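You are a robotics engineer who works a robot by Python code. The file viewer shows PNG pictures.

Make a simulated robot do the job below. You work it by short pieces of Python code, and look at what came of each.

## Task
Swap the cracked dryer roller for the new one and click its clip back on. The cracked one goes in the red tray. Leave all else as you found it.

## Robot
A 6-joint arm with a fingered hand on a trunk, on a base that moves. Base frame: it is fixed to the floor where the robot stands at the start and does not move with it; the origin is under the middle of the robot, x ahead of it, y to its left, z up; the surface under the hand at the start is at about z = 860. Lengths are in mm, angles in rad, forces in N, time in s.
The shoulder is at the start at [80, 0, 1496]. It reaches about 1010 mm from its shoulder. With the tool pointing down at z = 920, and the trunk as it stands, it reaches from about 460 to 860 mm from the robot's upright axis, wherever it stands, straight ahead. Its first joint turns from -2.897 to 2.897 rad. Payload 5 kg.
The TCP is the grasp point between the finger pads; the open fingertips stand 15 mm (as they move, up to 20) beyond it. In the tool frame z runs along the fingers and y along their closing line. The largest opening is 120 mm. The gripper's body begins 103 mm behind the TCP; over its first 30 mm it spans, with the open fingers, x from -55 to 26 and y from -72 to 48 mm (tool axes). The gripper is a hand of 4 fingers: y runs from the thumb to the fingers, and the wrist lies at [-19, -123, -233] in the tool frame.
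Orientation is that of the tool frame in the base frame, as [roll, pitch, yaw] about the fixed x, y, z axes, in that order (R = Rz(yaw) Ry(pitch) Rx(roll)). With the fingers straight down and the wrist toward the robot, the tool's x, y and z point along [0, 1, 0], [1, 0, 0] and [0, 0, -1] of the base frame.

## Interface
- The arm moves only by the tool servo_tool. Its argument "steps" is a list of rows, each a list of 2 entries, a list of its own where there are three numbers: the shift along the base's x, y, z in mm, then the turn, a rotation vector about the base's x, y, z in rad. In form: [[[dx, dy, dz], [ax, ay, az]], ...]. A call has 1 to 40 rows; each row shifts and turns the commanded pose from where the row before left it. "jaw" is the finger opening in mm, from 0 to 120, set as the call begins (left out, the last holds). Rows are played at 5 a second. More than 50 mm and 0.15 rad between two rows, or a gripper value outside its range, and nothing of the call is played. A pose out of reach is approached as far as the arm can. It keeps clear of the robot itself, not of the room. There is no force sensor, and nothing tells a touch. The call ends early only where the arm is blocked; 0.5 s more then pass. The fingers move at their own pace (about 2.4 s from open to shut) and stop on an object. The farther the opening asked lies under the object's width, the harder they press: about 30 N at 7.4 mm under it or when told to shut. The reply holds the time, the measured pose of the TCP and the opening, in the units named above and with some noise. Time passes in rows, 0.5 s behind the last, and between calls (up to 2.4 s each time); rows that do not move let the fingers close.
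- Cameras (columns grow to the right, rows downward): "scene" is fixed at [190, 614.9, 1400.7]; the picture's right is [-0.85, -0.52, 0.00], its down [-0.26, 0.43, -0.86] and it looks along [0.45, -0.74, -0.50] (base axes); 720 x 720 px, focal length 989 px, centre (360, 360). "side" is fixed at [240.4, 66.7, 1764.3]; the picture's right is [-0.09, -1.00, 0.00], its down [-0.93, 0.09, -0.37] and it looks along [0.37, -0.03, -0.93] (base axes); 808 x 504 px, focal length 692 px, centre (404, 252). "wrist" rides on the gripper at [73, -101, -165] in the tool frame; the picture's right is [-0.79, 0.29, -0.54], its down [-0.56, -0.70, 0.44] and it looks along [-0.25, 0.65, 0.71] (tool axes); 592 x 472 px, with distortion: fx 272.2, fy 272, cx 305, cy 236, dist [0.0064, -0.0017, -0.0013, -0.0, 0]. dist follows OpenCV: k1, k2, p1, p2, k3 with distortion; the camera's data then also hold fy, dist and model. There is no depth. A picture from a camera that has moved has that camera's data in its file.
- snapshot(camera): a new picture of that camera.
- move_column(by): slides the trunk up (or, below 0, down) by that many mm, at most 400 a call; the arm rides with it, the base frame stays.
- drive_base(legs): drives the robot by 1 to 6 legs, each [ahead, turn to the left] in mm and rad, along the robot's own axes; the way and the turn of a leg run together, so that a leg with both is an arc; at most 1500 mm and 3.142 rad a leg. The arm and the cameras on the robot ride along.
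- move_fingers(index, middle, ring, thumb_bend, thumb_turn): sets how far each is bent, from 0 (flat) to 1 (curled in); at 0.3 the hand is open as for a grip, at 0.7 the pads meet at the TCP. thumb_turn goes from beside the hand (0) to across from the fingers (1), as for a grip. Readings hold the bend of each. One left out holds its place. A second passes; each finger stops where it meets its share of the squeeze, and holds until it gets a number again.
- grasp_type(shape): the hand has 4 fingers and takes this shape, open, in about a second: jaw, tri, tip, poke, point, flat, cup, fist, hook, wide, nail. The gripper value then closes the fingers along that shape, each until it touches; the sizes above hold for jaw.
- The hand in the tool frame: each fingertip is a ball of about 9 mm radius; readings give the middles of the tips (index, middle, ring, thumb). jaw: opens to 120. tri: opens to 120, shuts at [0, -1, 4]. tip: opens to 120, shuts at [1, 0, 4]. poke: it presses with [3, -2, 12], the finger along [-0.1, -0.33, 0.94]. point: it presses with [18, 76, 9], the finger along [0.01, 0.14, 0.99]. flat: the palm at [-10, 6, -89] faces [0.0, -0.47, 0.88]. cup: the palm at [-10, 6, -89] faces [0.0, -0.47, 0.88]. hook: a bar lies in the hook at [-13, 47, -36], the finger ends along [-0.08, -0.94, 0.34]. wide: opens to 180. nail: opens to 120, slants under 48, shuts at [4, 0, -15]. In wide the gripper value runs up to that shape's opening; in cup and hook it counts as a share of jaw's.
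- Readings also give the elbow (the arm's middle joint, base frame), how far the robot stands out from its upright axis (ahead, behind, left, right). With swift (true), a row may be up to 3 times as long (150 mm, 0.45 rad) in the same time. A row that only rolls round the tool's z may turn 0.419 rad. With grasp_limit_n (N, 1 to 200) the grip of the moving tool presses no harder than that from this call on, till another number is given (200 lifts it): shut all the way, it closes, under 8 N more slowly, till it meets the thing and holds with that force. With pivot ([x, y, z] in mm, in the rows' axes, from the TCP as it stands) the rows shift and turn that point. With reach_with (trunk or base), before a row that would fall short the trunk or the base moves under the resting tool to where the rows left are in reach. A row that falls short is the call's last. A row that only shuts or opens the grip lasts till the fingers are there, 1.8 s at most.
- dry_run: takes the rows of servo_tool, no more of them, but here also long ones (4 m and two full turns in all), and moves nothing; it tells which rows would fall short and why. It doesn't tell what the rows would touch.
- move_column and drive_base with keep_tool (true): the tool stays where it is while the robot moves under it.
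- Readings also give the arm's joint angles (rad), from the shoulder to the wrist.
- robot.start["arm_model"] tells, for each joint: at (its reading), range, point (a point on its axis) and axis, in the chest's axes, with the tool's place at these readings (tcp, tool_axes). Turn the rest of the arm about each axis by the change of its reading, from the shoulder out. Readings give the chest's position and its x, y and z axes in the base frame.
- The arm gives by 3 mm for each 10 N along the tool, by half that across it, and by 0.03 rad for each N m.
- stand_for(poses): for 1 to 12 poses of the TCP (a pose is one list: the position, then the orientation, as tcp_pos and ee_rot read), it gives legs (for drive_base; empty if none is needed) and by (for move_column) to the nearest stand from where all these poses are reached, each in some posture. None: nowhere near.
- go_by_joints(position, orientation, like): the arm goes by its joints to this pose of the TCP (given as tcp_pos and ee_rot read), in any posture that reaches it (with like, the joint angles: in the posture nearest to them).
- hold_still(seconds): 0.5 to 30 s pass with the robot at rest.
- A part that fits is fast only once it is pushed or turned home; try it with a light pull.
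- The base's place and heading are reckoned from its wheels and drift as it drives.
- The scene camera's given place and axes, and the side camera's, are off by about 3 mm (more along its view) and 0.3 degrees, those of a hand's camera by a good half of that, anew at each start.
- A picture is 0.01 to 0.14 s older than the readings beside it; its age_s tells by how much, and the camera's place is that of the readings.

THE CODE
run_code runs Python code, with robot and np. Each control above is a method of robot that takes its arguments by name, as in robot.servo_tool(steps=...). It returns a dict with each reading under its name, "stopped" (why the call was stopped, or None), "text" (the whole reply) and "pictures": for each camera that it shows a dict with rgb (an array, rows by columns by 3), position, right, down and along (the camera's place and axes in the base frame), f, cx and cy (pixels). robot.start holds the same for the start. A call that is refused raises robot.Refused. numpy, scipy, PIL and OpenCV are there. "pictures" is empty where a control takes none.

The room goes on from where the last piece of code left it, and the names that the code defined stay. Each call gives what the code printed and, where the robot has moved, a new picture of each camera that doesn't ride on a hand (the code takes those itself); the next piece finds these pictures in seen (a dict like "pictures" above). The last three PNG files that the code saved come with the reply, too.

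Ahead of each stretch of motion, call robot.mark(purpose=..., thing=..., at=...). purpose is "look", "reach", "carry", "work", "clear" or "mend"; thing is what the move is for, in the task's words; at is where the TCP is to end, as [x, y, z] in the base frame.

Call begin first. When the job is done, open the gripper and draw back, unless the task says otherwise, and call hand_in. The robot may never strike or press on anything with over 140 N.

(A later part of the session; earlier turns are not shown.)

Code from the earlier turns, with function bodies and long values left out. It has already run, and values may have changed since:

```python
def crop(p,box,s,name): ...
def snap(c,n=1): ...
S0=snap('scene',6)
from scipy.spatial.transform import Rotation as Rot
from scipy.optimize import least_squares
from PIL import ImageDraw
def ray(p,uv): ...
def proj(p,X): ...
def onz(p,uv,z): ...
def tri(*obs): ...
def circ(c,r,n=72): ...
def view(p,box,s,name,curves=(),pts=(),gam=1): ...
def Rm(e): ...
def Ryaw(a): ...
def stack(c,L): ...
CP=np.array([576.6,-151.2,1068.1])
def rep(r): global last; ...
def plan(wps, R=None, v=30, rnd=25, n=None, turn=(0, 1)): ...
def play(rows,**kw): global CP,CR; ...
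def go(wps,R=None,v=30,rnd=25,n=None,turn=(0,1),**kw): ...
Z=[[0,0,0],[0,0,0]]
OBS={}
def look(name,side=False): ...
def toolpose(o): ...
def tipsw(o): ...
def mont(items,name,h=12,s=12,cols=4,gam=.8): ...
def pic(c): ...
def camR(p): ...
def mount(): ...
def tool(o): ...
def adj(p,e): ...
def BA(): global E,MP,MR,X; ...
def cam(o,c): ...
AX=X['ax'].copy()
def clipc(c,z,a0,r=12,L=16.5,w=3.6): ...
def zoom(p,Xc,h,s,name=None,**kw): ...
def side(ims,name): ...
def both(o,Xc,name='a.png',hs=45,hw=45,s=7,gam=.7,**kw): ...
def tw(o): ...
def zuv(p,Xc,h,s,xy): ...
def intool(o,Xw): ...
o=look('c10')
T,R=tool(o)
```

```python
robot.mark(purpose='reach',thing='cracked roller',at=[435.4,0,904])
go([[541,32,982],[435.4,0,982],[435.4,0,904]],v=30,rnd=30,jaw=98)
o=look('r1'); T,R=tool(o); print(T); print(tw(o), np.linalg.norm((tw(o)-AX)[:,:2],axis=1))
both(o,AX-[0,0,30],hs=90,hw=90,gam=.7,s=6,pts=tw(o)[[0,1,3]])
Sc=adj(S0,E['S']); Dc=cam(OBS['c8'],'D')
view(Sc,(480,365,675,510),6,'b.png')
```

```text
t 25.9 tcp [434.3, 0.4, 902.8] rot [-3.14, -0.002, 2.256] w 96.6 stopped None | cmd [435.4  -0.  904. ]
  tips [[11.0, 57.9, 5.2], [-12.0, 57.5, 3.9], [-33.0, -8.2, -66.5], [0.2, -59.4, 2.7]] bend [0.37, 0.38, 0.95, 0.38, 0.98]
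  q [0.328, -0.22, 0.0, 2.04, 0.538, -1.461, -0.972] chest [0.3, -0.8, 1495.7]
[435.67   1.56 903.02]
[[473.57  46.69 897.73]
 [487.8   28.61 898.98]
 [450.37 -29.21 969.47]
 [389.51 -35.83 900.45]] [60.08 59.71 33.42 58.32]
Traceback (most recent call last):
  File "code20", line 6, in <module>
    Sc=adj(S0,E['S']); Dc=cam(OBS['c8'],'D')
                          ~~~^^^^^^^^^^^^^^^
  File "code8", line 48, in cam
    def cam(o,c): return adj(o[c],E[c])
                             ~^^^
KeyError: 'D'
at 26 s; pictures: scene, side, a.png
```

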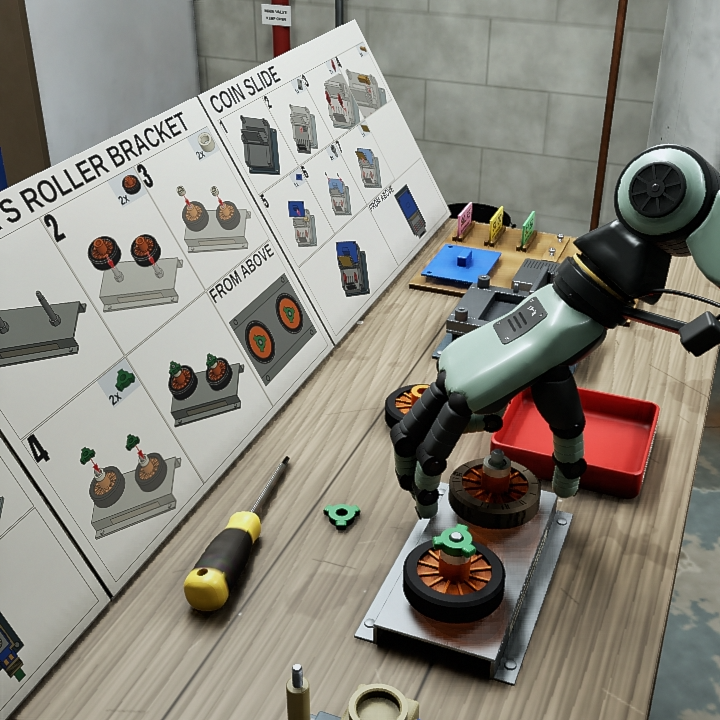

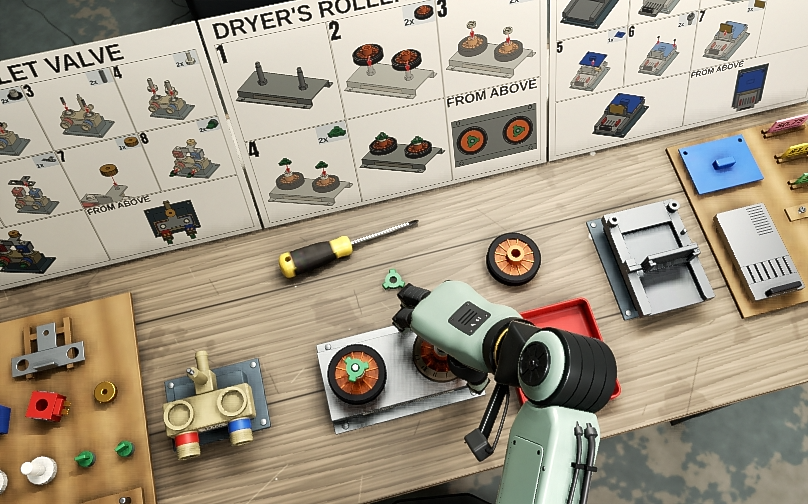

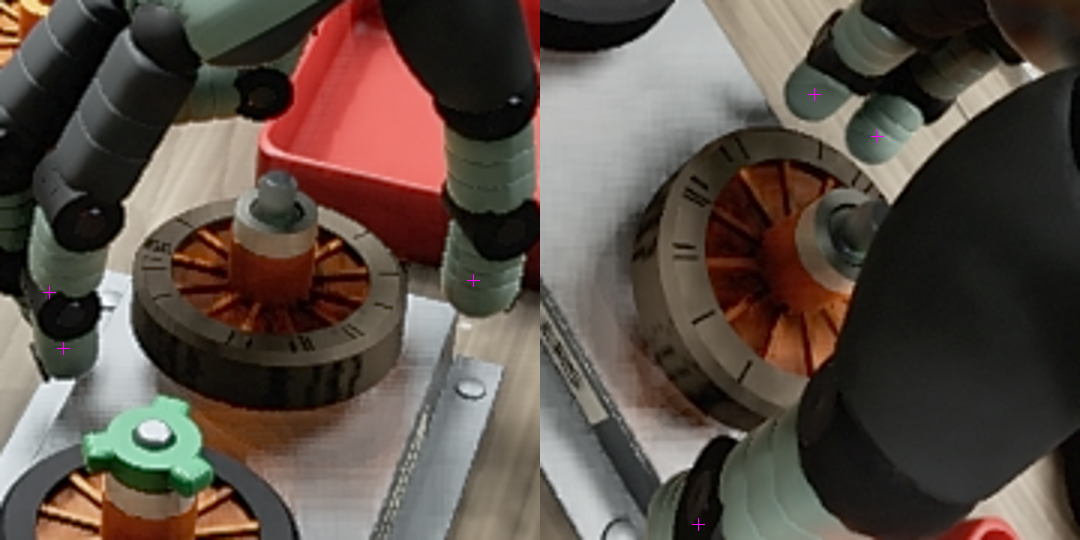

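```python
play([Z,Z,Z,Z],jaw=0,grasp_limit_n=12)
o=look('r2'); T,R=tool(o); print(T); print(tw(o), np.linalg.norm((tw(o)-AX)[:,:2],axis=1))
both(o,AX-[0,0,30],hs=75,hw=75,gam=.7,s=7,pts=tw(o)[[0,1,3]])
Sc=adj(S0,E['S']); Dc=cam(OBS['c7'],'D')
view(Sc,(480,365,675,510),6,'b.png')
view(Dc,(485,285,635,435),6,'c.png')
```

```text
t 28.2 tcp [434.3, 0.6, 903.0] rot [-3.14, -0.002, 2.256] w 65.6 stopped None | cmd [435.4  -0.  904. ]
  tips [[11.1, 42.7, 4.8], [-11.8, 41.4, 4.6], [-33.0, -7.3, -75.7], [0.2, -44.2, 3.6]] bend [0.48, 0.49, 1.0, 0.48, 1.0]
  q [0.328, -0.22, 0.0, 2.04, 0.538, -1.461, -0.972] chest [0.3, -0.7, 1495.7]
[435.68   1.71 903.2 ]
[[461.74  37.31 898.34]
 [475.21  18.74 898.51]
 [451.05 -28.47 978.87]
 [401.29 -26.07 899.68]] [45.41 44.04 33.09 43.02]
at 28 s; pictures: scene, side, a.png, b.png, c.png
```

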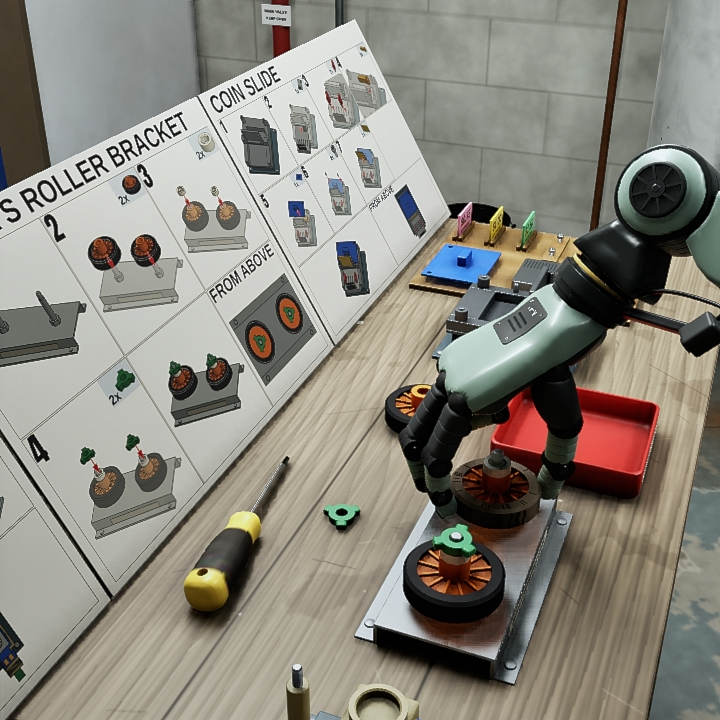

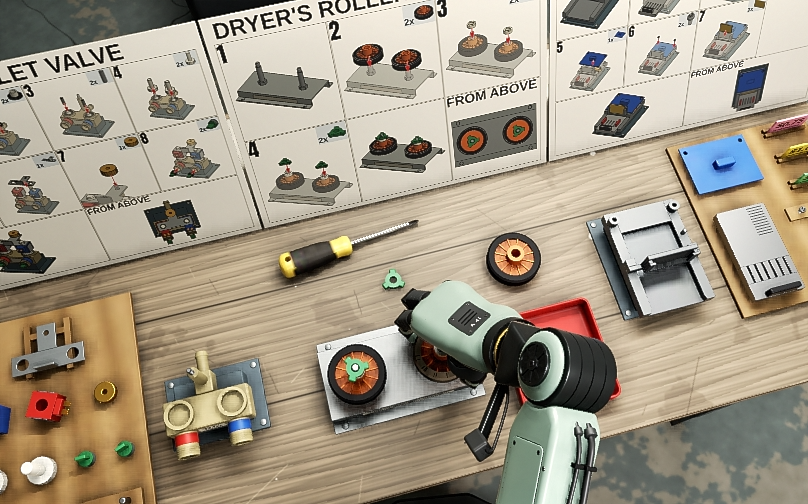

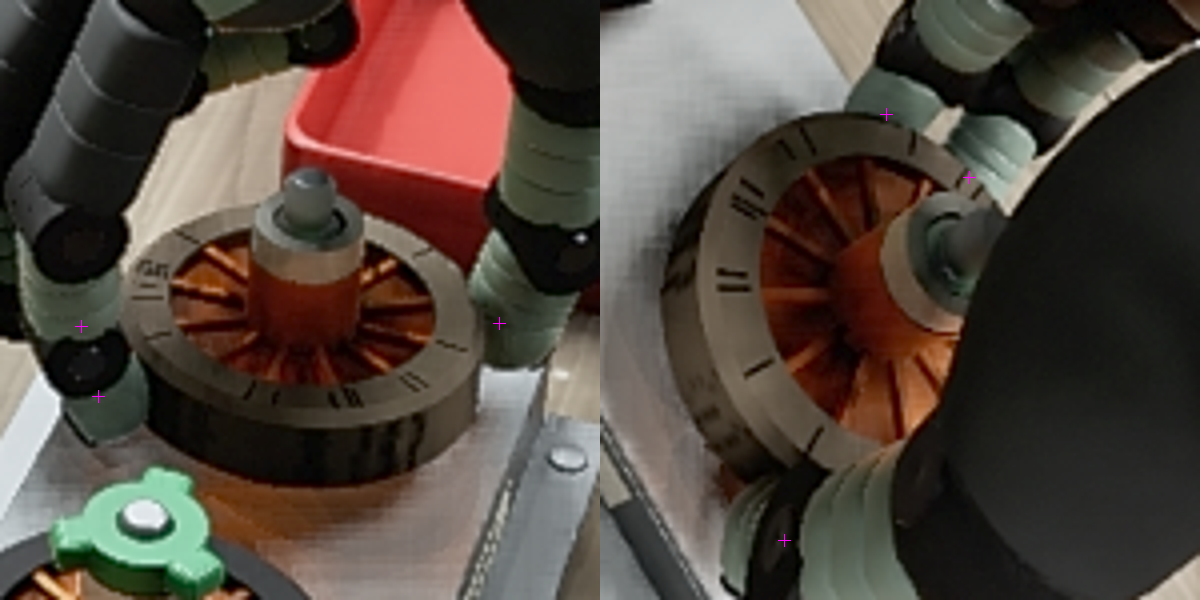

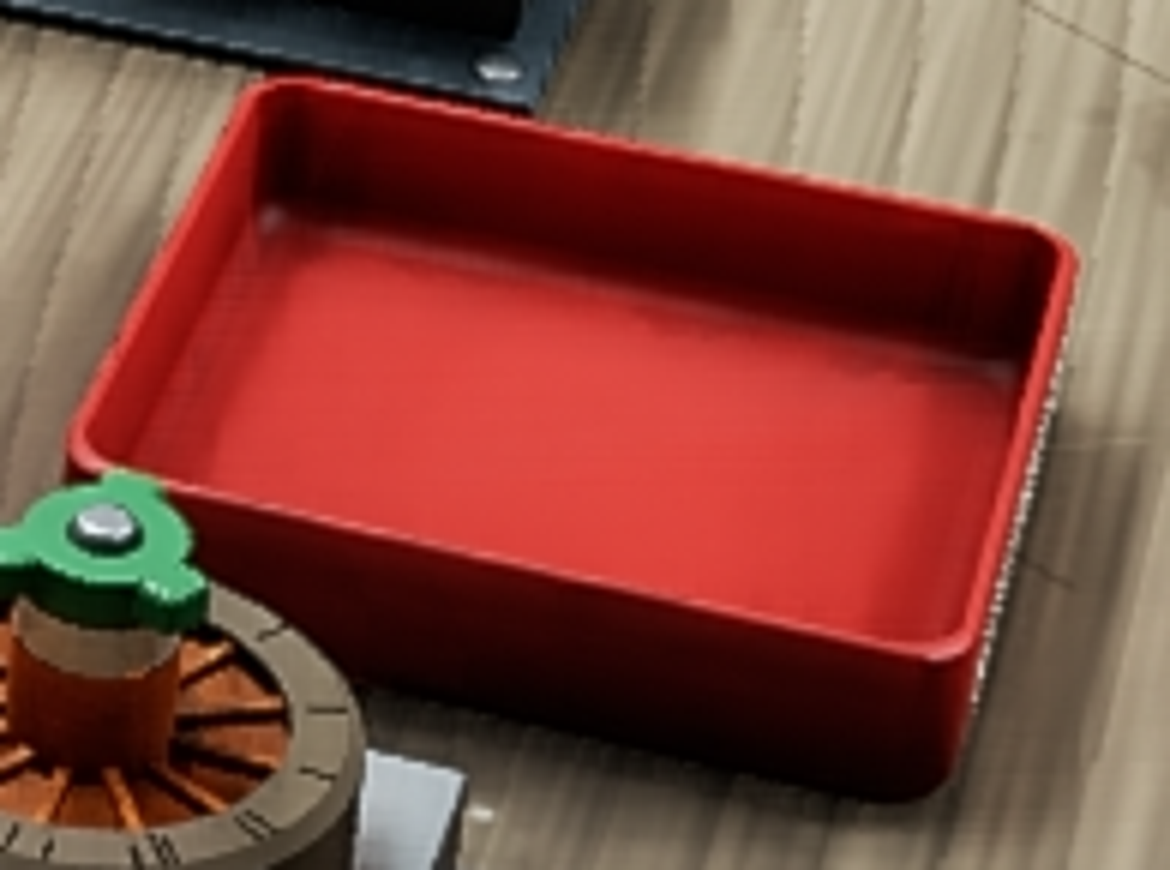

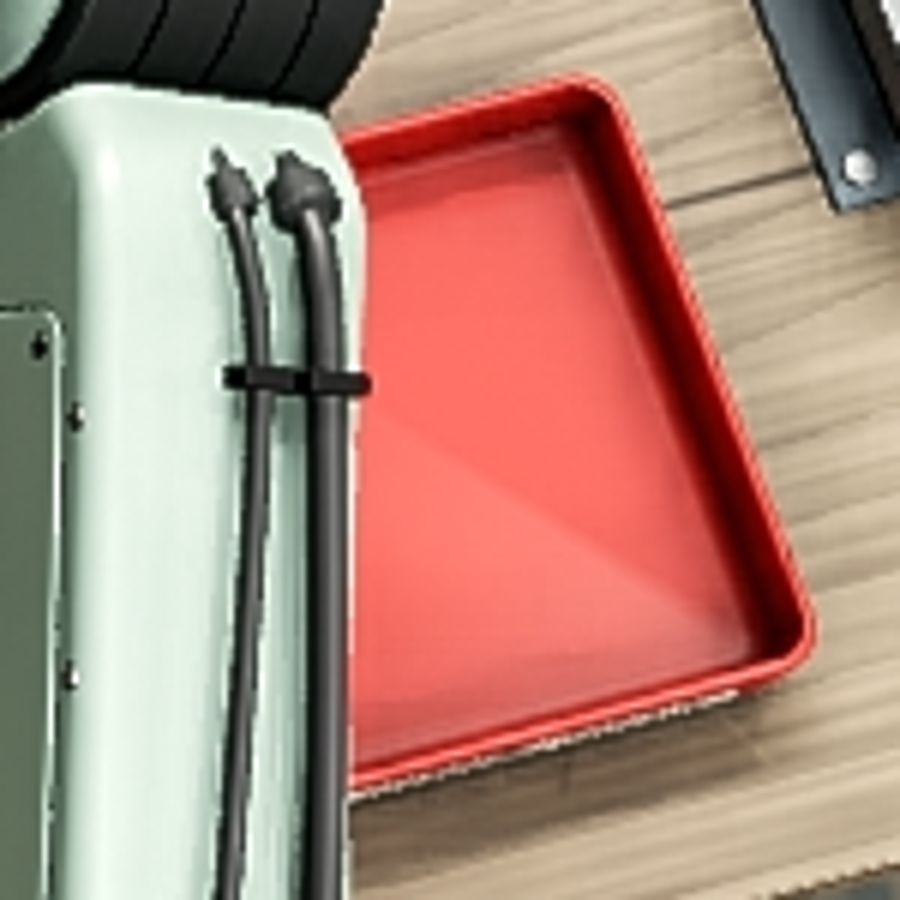

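```python
su=lambda x,y:(480+x/6,365+y/6); du=lambda x,y:(485+x/6,285+y/6)
c1=tri((Sc,su(262,82)),(Dc,du(598,82))); c2=tri((Sc,su(1066,240)),(Dc,du(806,655))); print(c1,c2)
zr=(c1[0][2]+c2[0][2])/2
cs=np.array([onz(Sc,su(*q),zr) for q in [(262,82),(1066,240),(958,650),(78,450)]]); print(cs,cs.mean(0)); TR=cs.mean(0)
robot.mark(purpose='carry',thing='cracked roller, to the red tray',at=[TR[0],TR[1],879])
go([[435.4,0,970]],v=9)
o=look('r3'); T,R=tool(o); print(T)
both(o,T+[0,0,0],hs=75,hw=75,gam=.7,s=7,pts=tw(o)[[0,1,3]])
```

```text
(array([ 493.03, -198.64,  887.28]), [0.46, 0.46]) (array([ 363.37, -218.14,  889.13]), [0.18, 0.18])
[[ 492.98 -197.23  888.2 ]
 [ 363.86 -219.65  888.2 ]
 [ 344.3  -103.14  888.2 ]
 [ 473.6   -82.56  888.2 ]] [ 418.69 -150.64  888.2 ]
t 30.7 tcp [435.6, -0.2, 967.9] rot [-3.14, -0.002, 2.256] w 65.5 stopped None | cmd [435.4   0.  970. ]
  tips [[11.1, 42.7, 4.8], [-11.8, 41.4, 4.6], [-33.6, -5.0, -78.0], [0.2, -44.2, 3.6]] bend [0.48, 0.49, 1.0, 0.48, 1.0]
  q [0.328, -0.18, 0.0, 2.204, 0.536, -1.635, -0.867] chest [0.3, -0.8, 1495.7]
[434.57  -0.33 969.51]
at 31 s; pictures: scene, side, a.png
```

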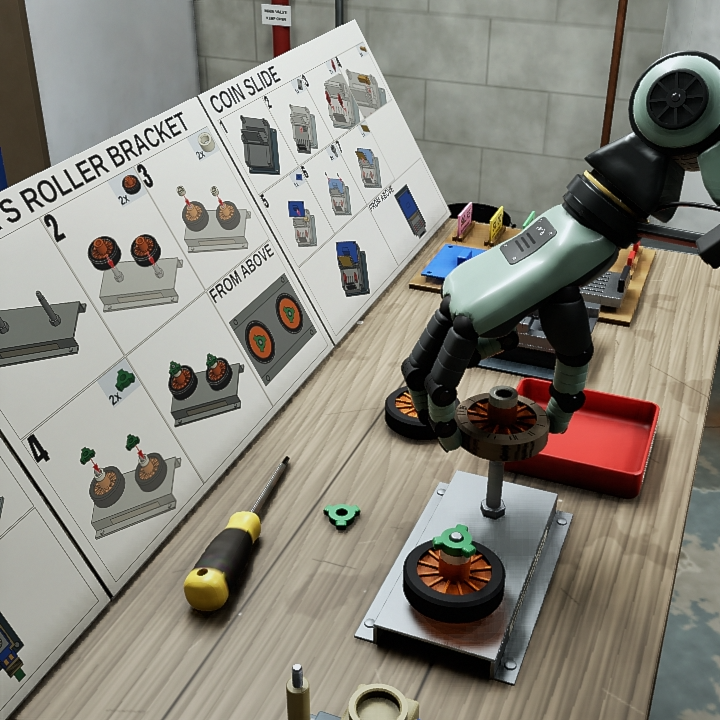

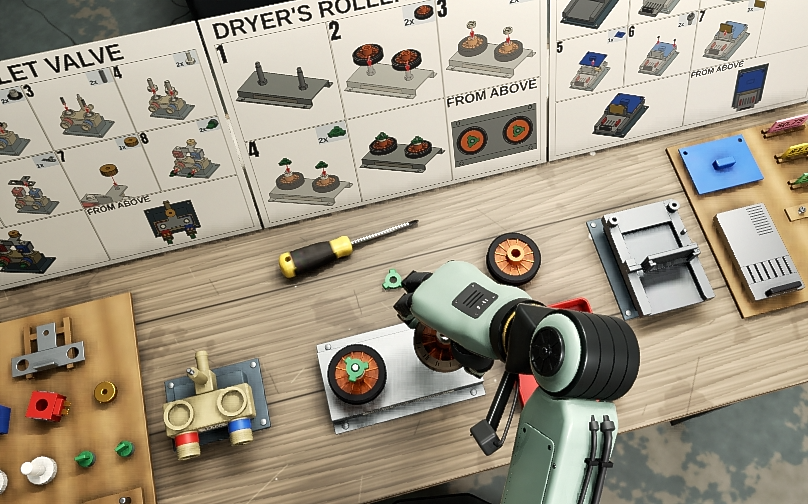

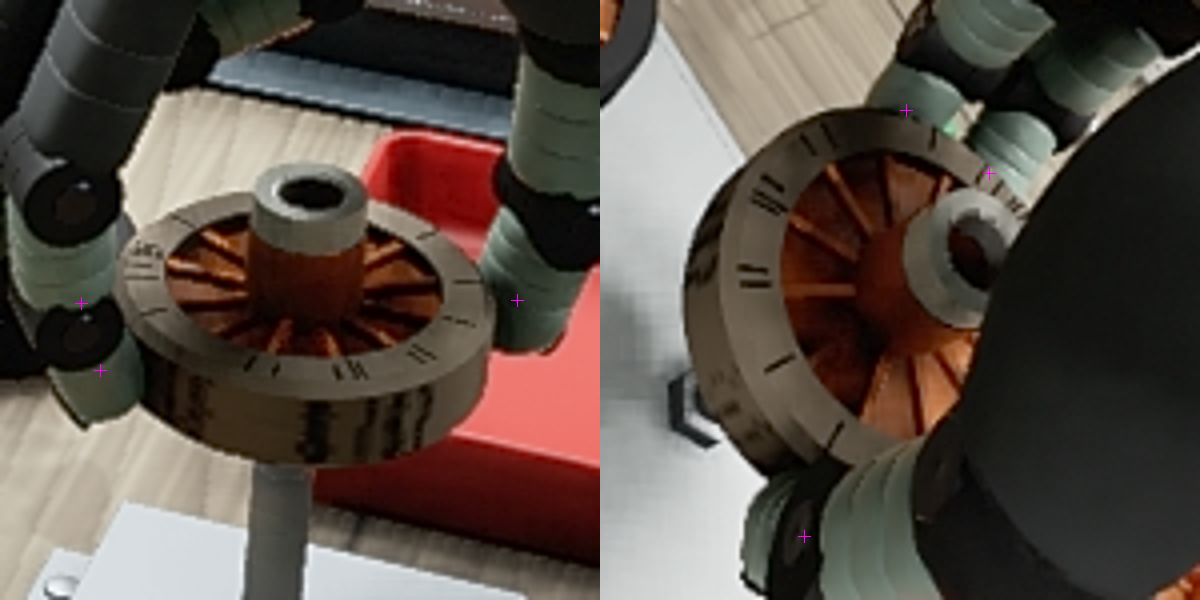

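```python
robot.mark(purpose='carry',thing='cracked roller, to the red tray',at=[415.5,-151,879])
go([[415.5,-151,968],[415.5,-151,879.5]],v=20,rnd=45)
o=look('r4'); T,R=tool(o); print(T)
both(o,T+[0,0,0],hs=90,hw=75,gam=.7,s=7,pts=tw(o)[[0,1,3]])
```

```text
t 34.3 tcp [415.1, -150.8, 878.7] rot [-3.14, -0.002, 2.256] w 64.4 stopped None | cmd [ 415.5 -151.   879.5]
  tips [[11.1, 42.7, 4.8], [-11.8, 41.4, 4.6], [-33.6, -5.0, -78.0], [0.6, -44.6, 3.8]] bend [0.48, 0.49, 1.0, 0.49, 0.99]
  q [0.768, -0.072, 0.0, 1.831, 0.642, -1.651, -1.361] chest [0.2, -0.9, 1495.7]
[ 413.33 -150.03  880.42]
at 34 s; pictures: scene, side, a.png
```

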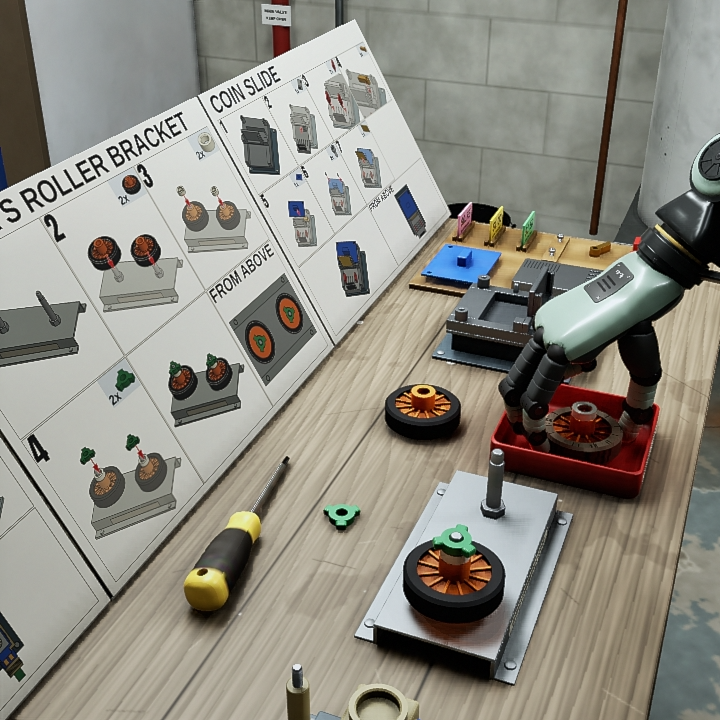

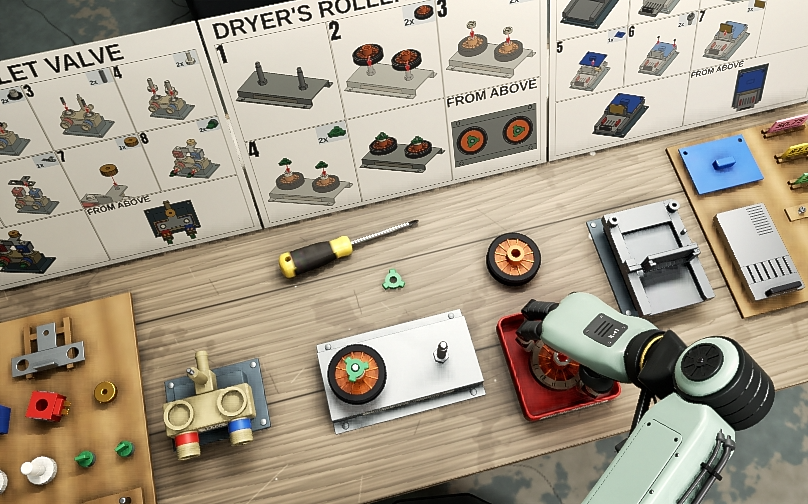

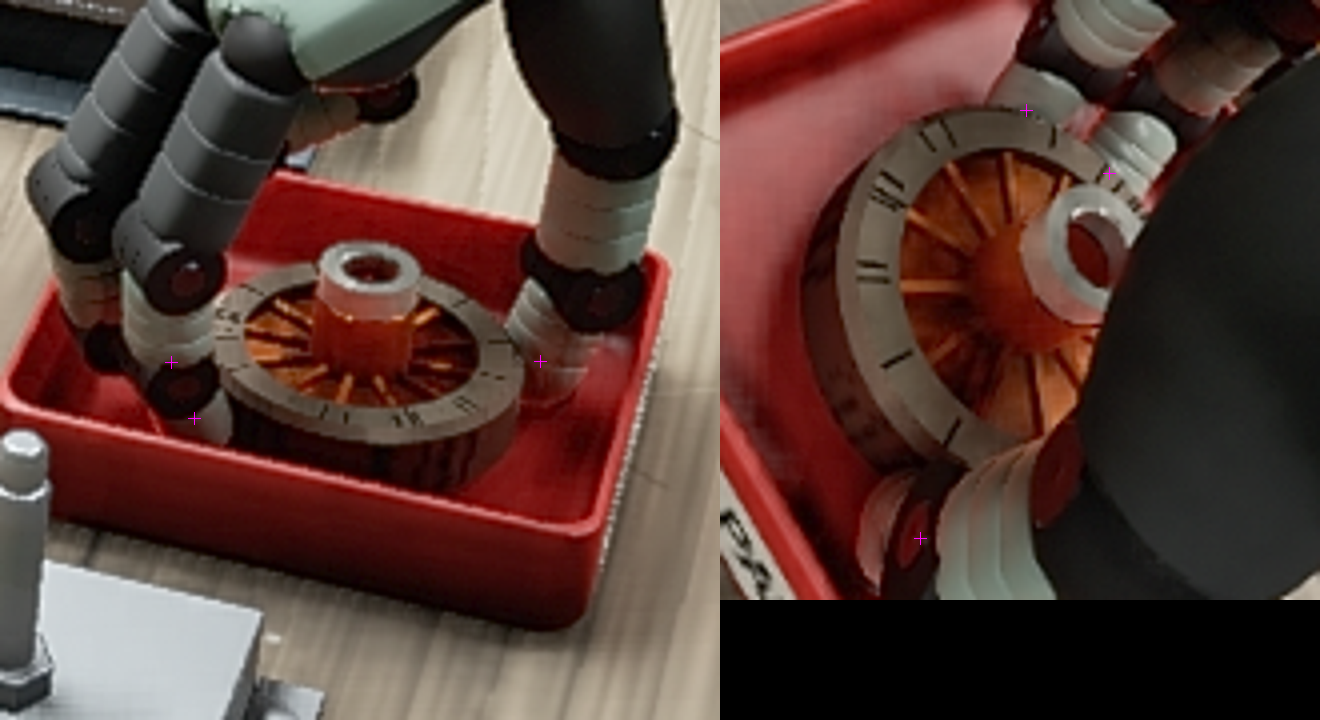

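```python
play([[[0,0,-1],[0,0,0]]])
robot.mark(purpose='clear',thing='cracked roller',at=[415.5,-151,935])
play([Z,Z]+plan([[415.5,-151,925]],v=16),jaw=85)
HB=X['hub']
robot.mark(purpose='reach',thing='new roller',at=[HB[0],HB[1],876.5])
go([[430,-148,945],[HB[0]+.3,HB[1]-.5,945],[HB[0]+.3,HB[1]-.5,876.8]],v=28,rnd=28,jaw=96)
o=look('n1',True); T,R=tool(o); print(T); print(tw(o), np.linalg.norm((tw(o)-HB)[:,:2],axis=1))
both(o,HB-[0,0,18],hs=75,hw=75,gam=.7,s=7,pts=tw(o)[[0,1,3]])
```

```text
t 35.0 tcp [415.1, -150.9, 878.6] rot [3.141, 0.0, 2.256] w 64.4 stopped None | cmd [ 415.5 -151.   878.5]
  tips [[11.1, 42.7, 4.8], [-11.8, 41.4, 4.6], [-33.6, -5.0, -78.0], [0.6, -44.6, 3.8]] bend [0.48, 0.49, 1.0, 0.48, 0.99]
  q [0.768, -0.072, 0.0, 1.829, 0.642, -1.649, -1.363] chest [-0.1, -0.7, 1495.7]
t 37.8 tcp [416.1, -150.7, 923.9] rot [-3.14, 0.0, 2.256] w 85.9 stopped None | cmd [ 415.5 -151.   925. ]
  tips [[10.8, 51.4, 5.4], [-11.6, 50.6, 4.4], [-32.9, -8.4, -65.1], [-0.7, -52.4, 4.1]] bend [0.42, 0.42, 0.95, 0.41, 0.99]
  q [0.766, -0.056, 0.0, 1.948, 0.651, -1.756, -1.279] chest [0.2, -0.8, 1495.7]
t 40.5 tcp [563.5, -117.1, 876.7] rot [-3.14, -0.002, 2.256] w 96.4 stopped None | cmd [ 563.51 -116.3   876.8 ]
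  tips [[11.4, 55.7, 4.8], [-11.5, 57.4, 4.1], [-32.9, -8.4, -65.1], [-0.8, -57.1, 4.1]] bend [0.38, 0.38, 0.95, 0.37, 0.99]
  q [0.482, 0.178, 0.0, 1.529, 0.59, -1.445, -1.161] chest [0.2, -0.9, 1495.7]
[ 562.18 -116.11  876.44]
[[ 598.1   -72.04  871.6 ]
 [ 613.9   -88.7   872.23]
 [ 576.67 -146.99  941.46]
 [ 518.45 -152.83  872.42]] [55.97 57.48 33.97 58.1 ]
at 41 s; pictures: scene, side, a.png
```

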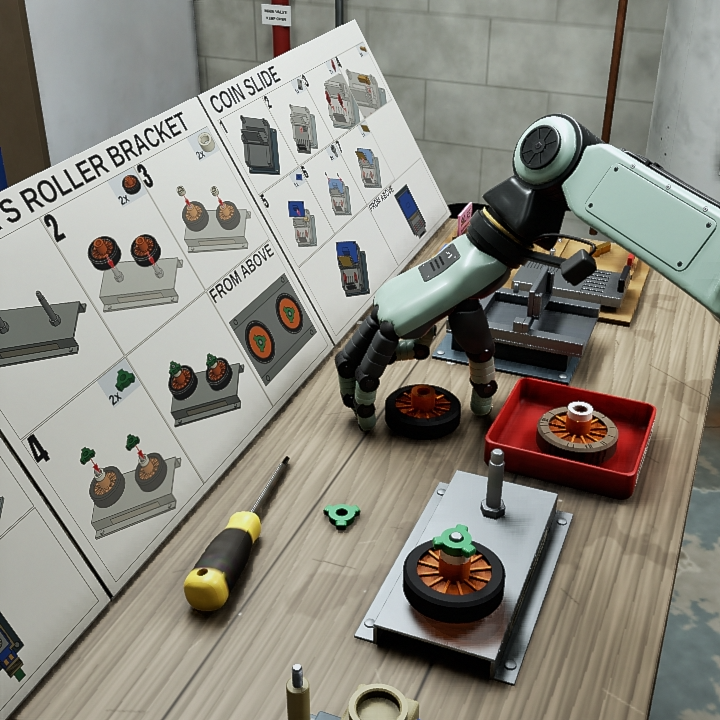

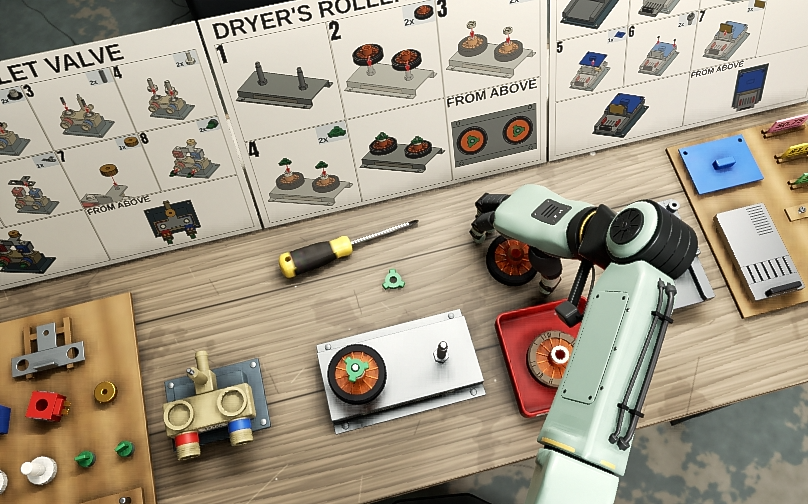

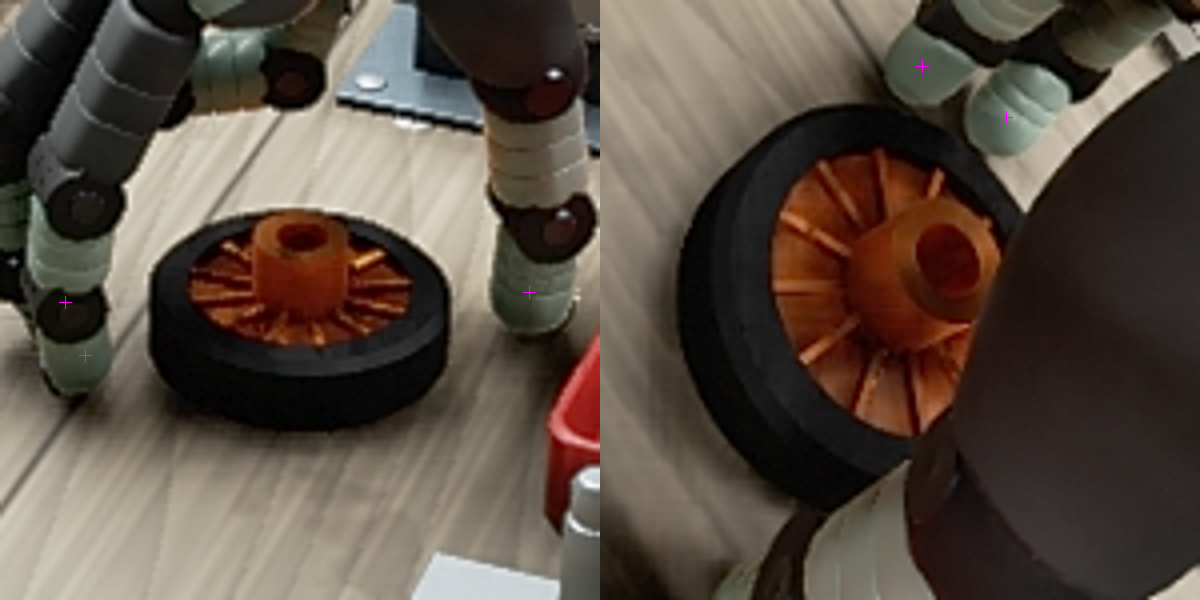

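```python
play([[[0,0,-0.7],[0,0,0]],Z,Z,Z],jaw=0,grasp_limit_n=12)
o=look('n2')
robot.mark(purpose='carry',thing='new roller, onto the axle',at=[435.4,0,903])
go([[CP[0],CP[1],975],[435.4,0,975],[435.4,0,962]],v=26,rnd=40)
o=look('n3',True); T,R=tool(o); print(T)
both(o,T+[0,0,0],hs=75,hw=75,gam=.6,s=7,pts=tw(o)[[0,1,3]])
```

```text
t 43.1 tcp [561.5, -115.8, 876.0] rot [-3.14, -0.002, 2.256] w 65.9 stopped None | cmd [ 563.51 -116.3   876.1 ]
  tips [[11.9, 39.6, 4.3], [-11.0, 38.6, 4.4], [-32.9, -6.8, -75.7], [0.1, -45.7, 3.7]] bend [0.49, 0.5, 1.0, 0.47, 1.0]
  q [0.482, 0.176, 0.0, 1.527, 0.59, -1.442, -1.164] chest [0.4, -0.9, 1495.7]
t 46.6 tcp [435.8, 0.2, 962.4] rot [-3.14, -0.002, 2.256] w 65.9 stopped None | cmd [435.4   0.  962. ]
  tips [[11.9, 39.6, 4.3], [-11.0, 38.6, 4.4], [-33.4, -6.8, -77.7], [0.1, -45.7, 3.7]] bend [0.49, 0.5, 1.0, 0.47, 1.0]
  q [0.326, -0.185, 0.0, 2.187, 0.534, -1.614, -0.878] chest [0.5, -0.9, 1495.7]
[434.87   1.21 961.92]
at 47 s; pictures: scene, side, a.png
```

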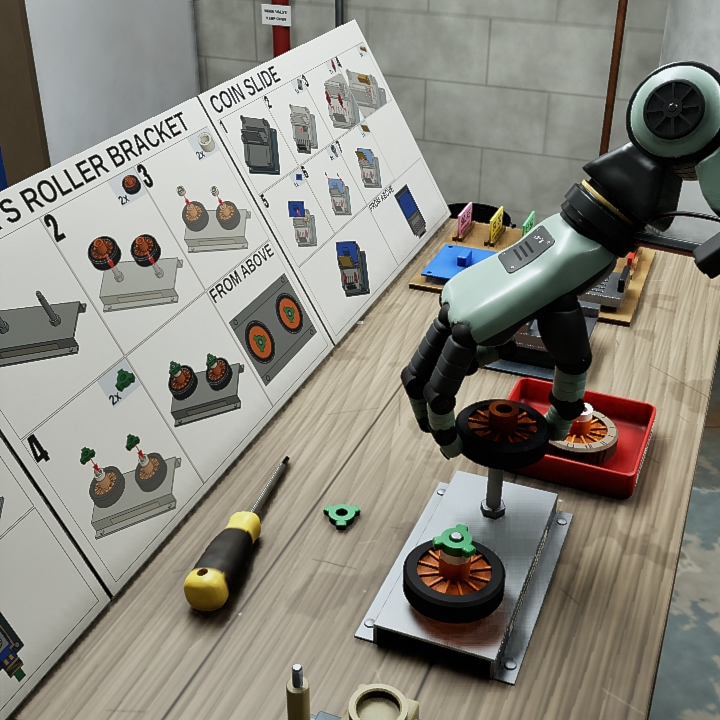

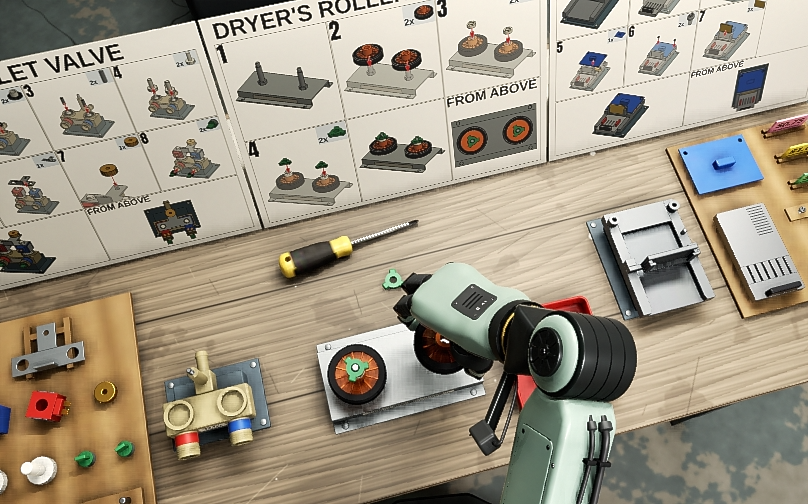

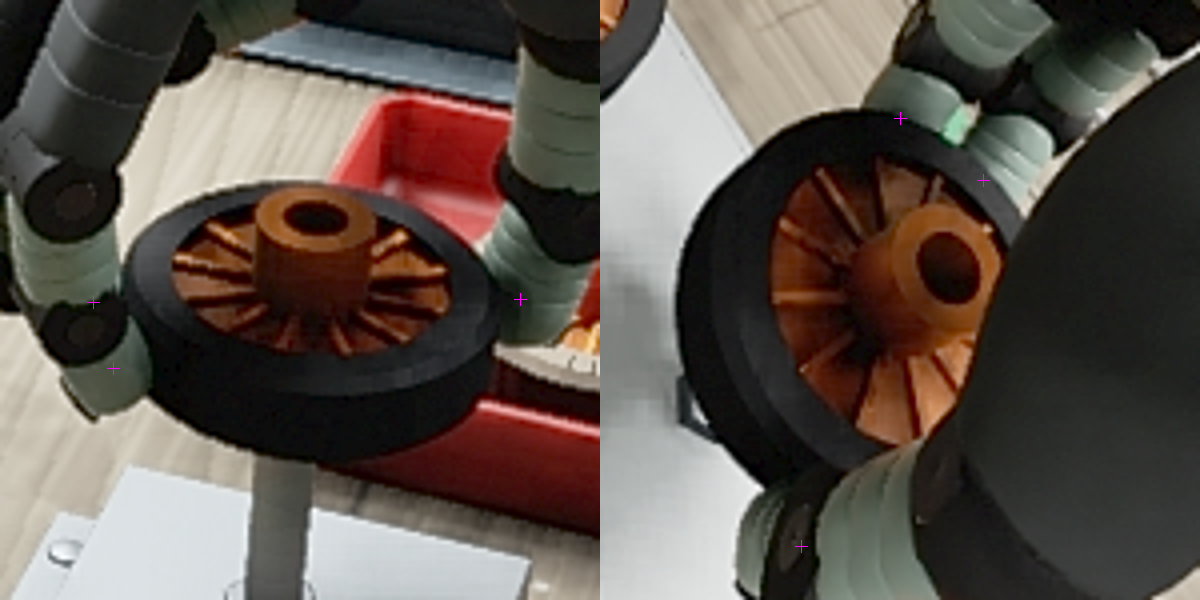

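```python
from scipy.ndimage import map_coordinates, gaussian_filter
def ring(c,tilt,r,dz,t):
    Rr=Rot.from_rotvec([tilt[0],tilt[1],0]).as_matrix()
    return np.array(c)+np.c_[r*np.cos(t),r*np.sin(t),np.full(len(t),dz)]@Rr.T
def chan(p,kind):
    a=p['rgb'].astype(float); R_,G_,B_=a[...,0],a[...,1],a[...,2]
    return {'or':R_-B_,'R':R_,'G':G_,'L':a.mean(2),'gr':G_-(R_+B_)/2,'B':B_}[kind]
def edges(p,c,tilt,r,dz,kind,sign,arc=(0,360),w=2.5,n=60,thr=2):
    t=np.radians(np.linspace(arc[0],arc[1],n,endpoint=False))
    q=proj(p,ring(c,tilt,r,dz,t)); tg=proj(p,ring(c,tilt,r,dz,t+.01))-q
    nn=np.c_[tg[:,1],-tg[:,0]]; nn/=np.linalg.norm(nn,axis=1)[:,None]
    nn*=np.sign(((proj(p,ring(c,tilt,r+.5,dz,t))-q)*nn).sum(1))[:,None]
    I=gaussian_filter(chan(p,kind),.5); s=np.arange(-w,w+.01,.1); out=[]
    for ti,qi,ni in zip(t,q,nn):
        P=qi+s[:,None]*ni; f=lambda P:map_coordinates(I,[P[:,1]-.5,P[:,0]-.5],order=1)
        g=sign*(f(P+.6*ni)-f(P-.6*ni)); k=g.argmax()
        if 1<k<len(s)-2 and g[k]>thr:
            m=(g>.7*g[k])&(abs(s-s[k])<1); out.append((ti,qi+ni*np.average(s[m],weights=g[m]-.69*g[k]),ni))
    return out
def fitrings(specs,c0,free='xyzab',it=4,tilt0=(0,0),show=None,h=50,s=6):
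    # specs: (picture,r,dz,kind,sign,arc)
    x=np.r_[c0,tilt0].astype(float); idx=['xyzab'.index(k) for k in free]
    for i in range(it):
        ED=[edges(p,x[:3],x[3:],r,dz,k,sg,arc,w=3 if i==0 else 1.6) for p,r,dz,k,sg,arc in specs]
        def res(y):
            z=x.copy(); z[idx]=y; out=[]
            for (p,r,dz,*_),e in zip(specs,ED):
                if e: out+=list(((proj(p,ring(z[:3],z[3:],r,dz,np.array([a[0] for a in e])))-[a[1] for a in e])*[a[2] for a in e]).sum(1))
            return np.array(out)
        so=least_squares(res,x[idx],loss='cauchy',f_scale=.3,x_scale=np.array([1,1,1,.03,.03])[idx]); x[idx]=so.x
    rr=so.fun; j=0; st=[]
    for e in ED: st.append((len(e),round(float(np.median(rr[j:j+len(e)])),2),round(float(np.median(abs(rr[j:j+len(e)]))),2)) if e else None); j+=len(e)
    if show:
        ims=[]; ps=[]
        for sp in specs:
            if not any(sp[0] is q for q in ps): ps.append(sp[0])
        for p in ps:
            u,v=np.round(proj(p,x[:3])[0]).astype(int)
            im=zoom(p,x[:3],h,s,gam=.6,curves=[ring(x[:3],x[3:],sp[1],sp[2],np.linspace(0,6.29,80)) for sp in specs if sp[0] is p]); d=ImageDraw.Draw(im)
            for sp,e in zip(specs,ED):
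                if sp[0] is p:
                    for a in e: q=(a[1]-[u-h,v-h])*s; d.ellipse([q[0]-1.5,q[1]-1.5,q[0]+1.5,q[1]+1.5],fill=(255,0,255))
            ims.append(im)
        side(ims,show)
    return x,st
def rollerspec(Sp,Wp,ri=27.0,dz=-14,rb=6.1,bore=True):
    sp=[]
    if Sp is not None: sp+=[(Sp,ri,dz,'or',-1,(30,200))]+([(Sp,rb,0,'R',1,(0,360))] if bore else [])
    if Wp is not None: sp+=[(Wp,ri,dz,'or',-1,(80,230))]+([(Wp,rb,0,'R',1,(0,360))] if bore else [])
    return sp
# reference: new roller flat on the bench, start pictures
Wc=cam(OBS['c0'],'W')
print(fitrings(rollerspec(Sc,Wc),HB,show='b.png',h=45,s=7))
o=OBS['n3']; Sp,Wp=cam(o,'S'),cam(o,'W')
x,st=fitrings(rollerspec(Sp,Wp),[433.5,0,979.5],show='a.png',h=55,s=6); print(x,x[3:]*57.3,st,intool(o,x[:3]))
```

```text
(array([ 563.24, -115.77,  893.58,    0.02,    0.02]), [(56, 0.04, 0.12), (60, -0.06, 0.1), (60, -0.02, 0.06), (60, -0.33, 0.33)])
[432.45   1.54 982.46   0.03   0.  ] [1.63 0.06] [(58, 0.05, 0.14), (60, -0.31, 0.31), (51, 0.08, 0.12), (55, -0.26, 0.3)] [  1.79  -1.68 -20.54]
at 47 s; pictures: b.png, a.png
```

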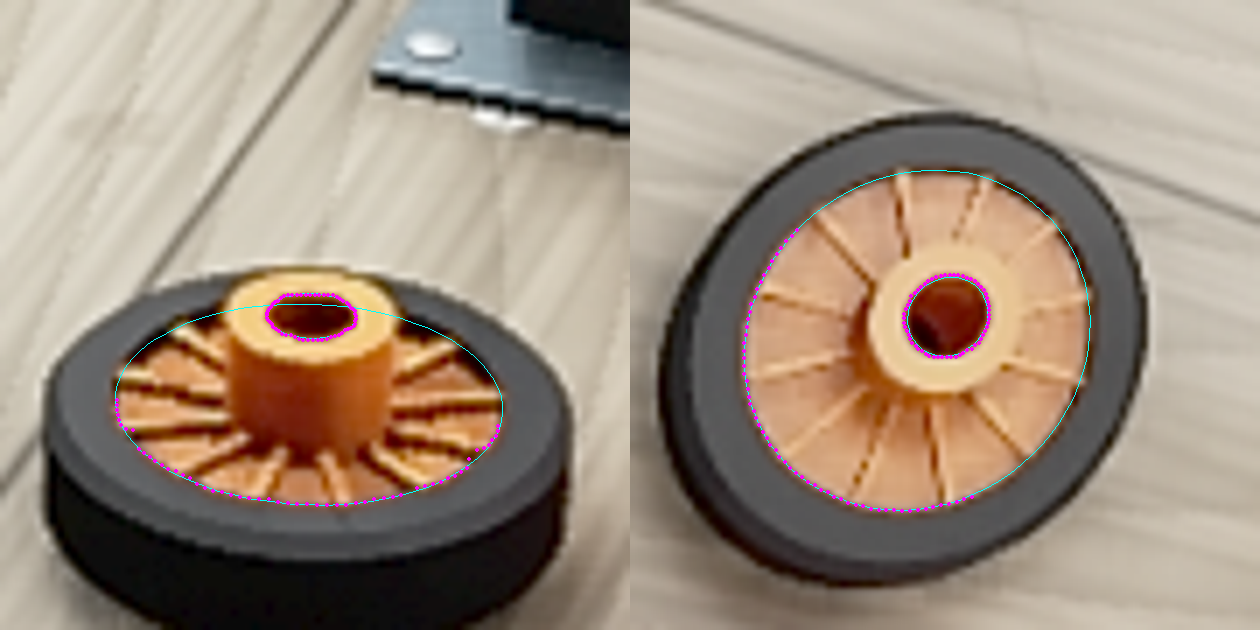

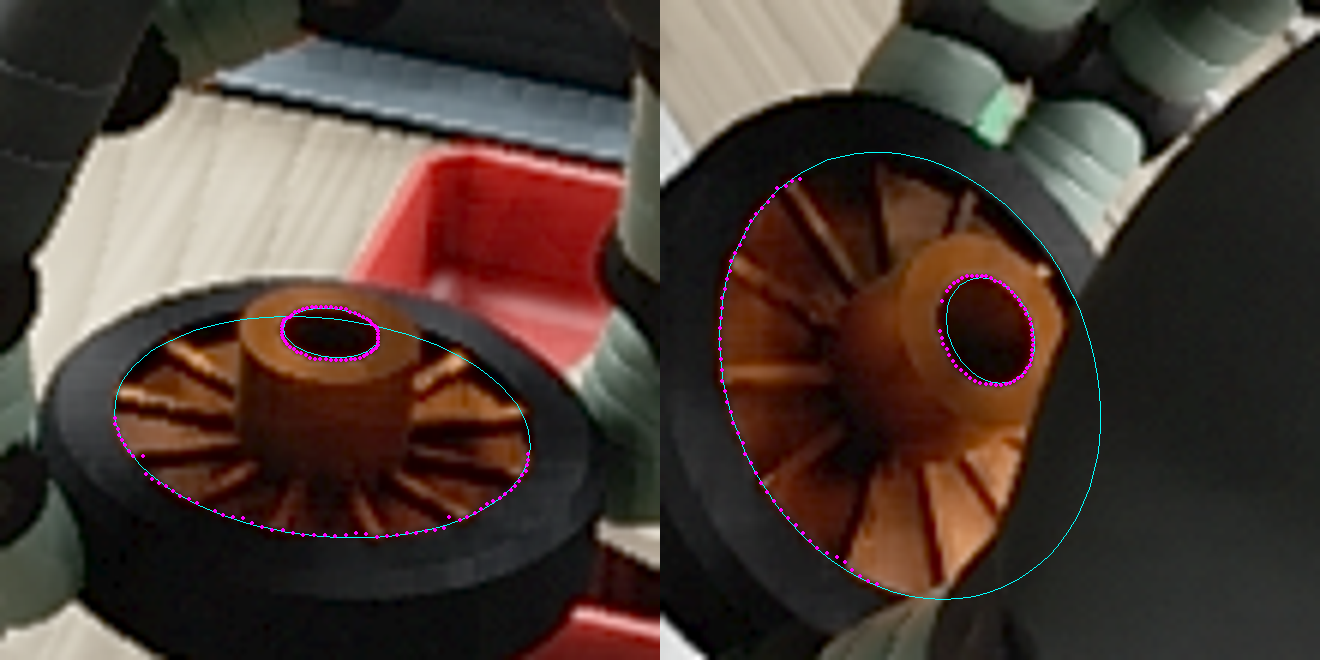

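```python
for dz in (-13,-13.5,-14,-14.5):
  for ri in (27,27.3):
    x,st=fitrings(rollerspec(Sc,Wc,ri=ri,dz=dz,rb=6.35),HB); print(dz,ri,x[:3],x[3:]*57.3,st)
it=[]
for k in ('n3','r3','r2','c2'):
    p=cam(OBS[k],'W')
    for n_ in ('ax2','r2','r3'): it.append((k+' '+n_,p,proj(p,X[n_])[0]))
mont(it,'a.png',h=12,s=12,cols=3,gam=.7)
view(OBS['n3']['W'],(0,0,592,472),2,'b.png',gam=.7)
```

```text
-13 27 [ 563.19 -115.52  893.44] [-0.68  1.26] [(59, -0.19, 0.23), (60, 0.17, 0.18), (60, -0.09, 0.09), (60, -0.09, 0.13)]
-13 27.3 [ 563.28 -115.65  893.47] [-0.52  0.14] [(59, -0.06, 0.15), (60, 0.2, 0.2), (60, -0.0, 0.07), (60, -0.07, 0.07)]
-13.5 27 [ 563.22 -115.63  893.51] [0.15 1.15] [(59, -0.07, 0.16), (60, 0.16, 0.16), (60, -0.04, 0.07), (60, -0.1, 0.1)]
-13.5 27.3 [ 563.33 -115.75  893.54] [0.36 0.25] [(58, 0.07, 0.12), (60, 0.16, 0.16), (60, 0.04, 0.06), (60, -0.08, 0.08)]
-14 27 [ 563.28 -115.75  893.56] [1.  1.2] [(57, 0.03, 0.1), (60, 0.12, 0.15), (60, 0.0, 0.06), (60, -0.11, 0.11)]
-14 27.3 [ 563.43 -115.9   893.53] [1.46 0.44] [(55, 0.13, 0.13), (60, 0.09, 0.16), (60, 0.09, 0.1), (60, -0.04, 0.15)]
-14.5 27 [ 563.38 -115.9   893.57] [1.93 1.57] [(55, 0.16, 0.16), (60, 0.08, 0.17), (60, 0.06, 0.09), (60, -0.1, 0.13)]
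-14.5 27.3 [ 563.56 -116.13  893.46] [2.63 0.9 ] [(56, 0.25, 0.25), (60, 0.04, 0.19), (60, 0.11, 0.12), (60, -0.01, 0.28)]
at 47 s; pictures: a.png, b.png
```

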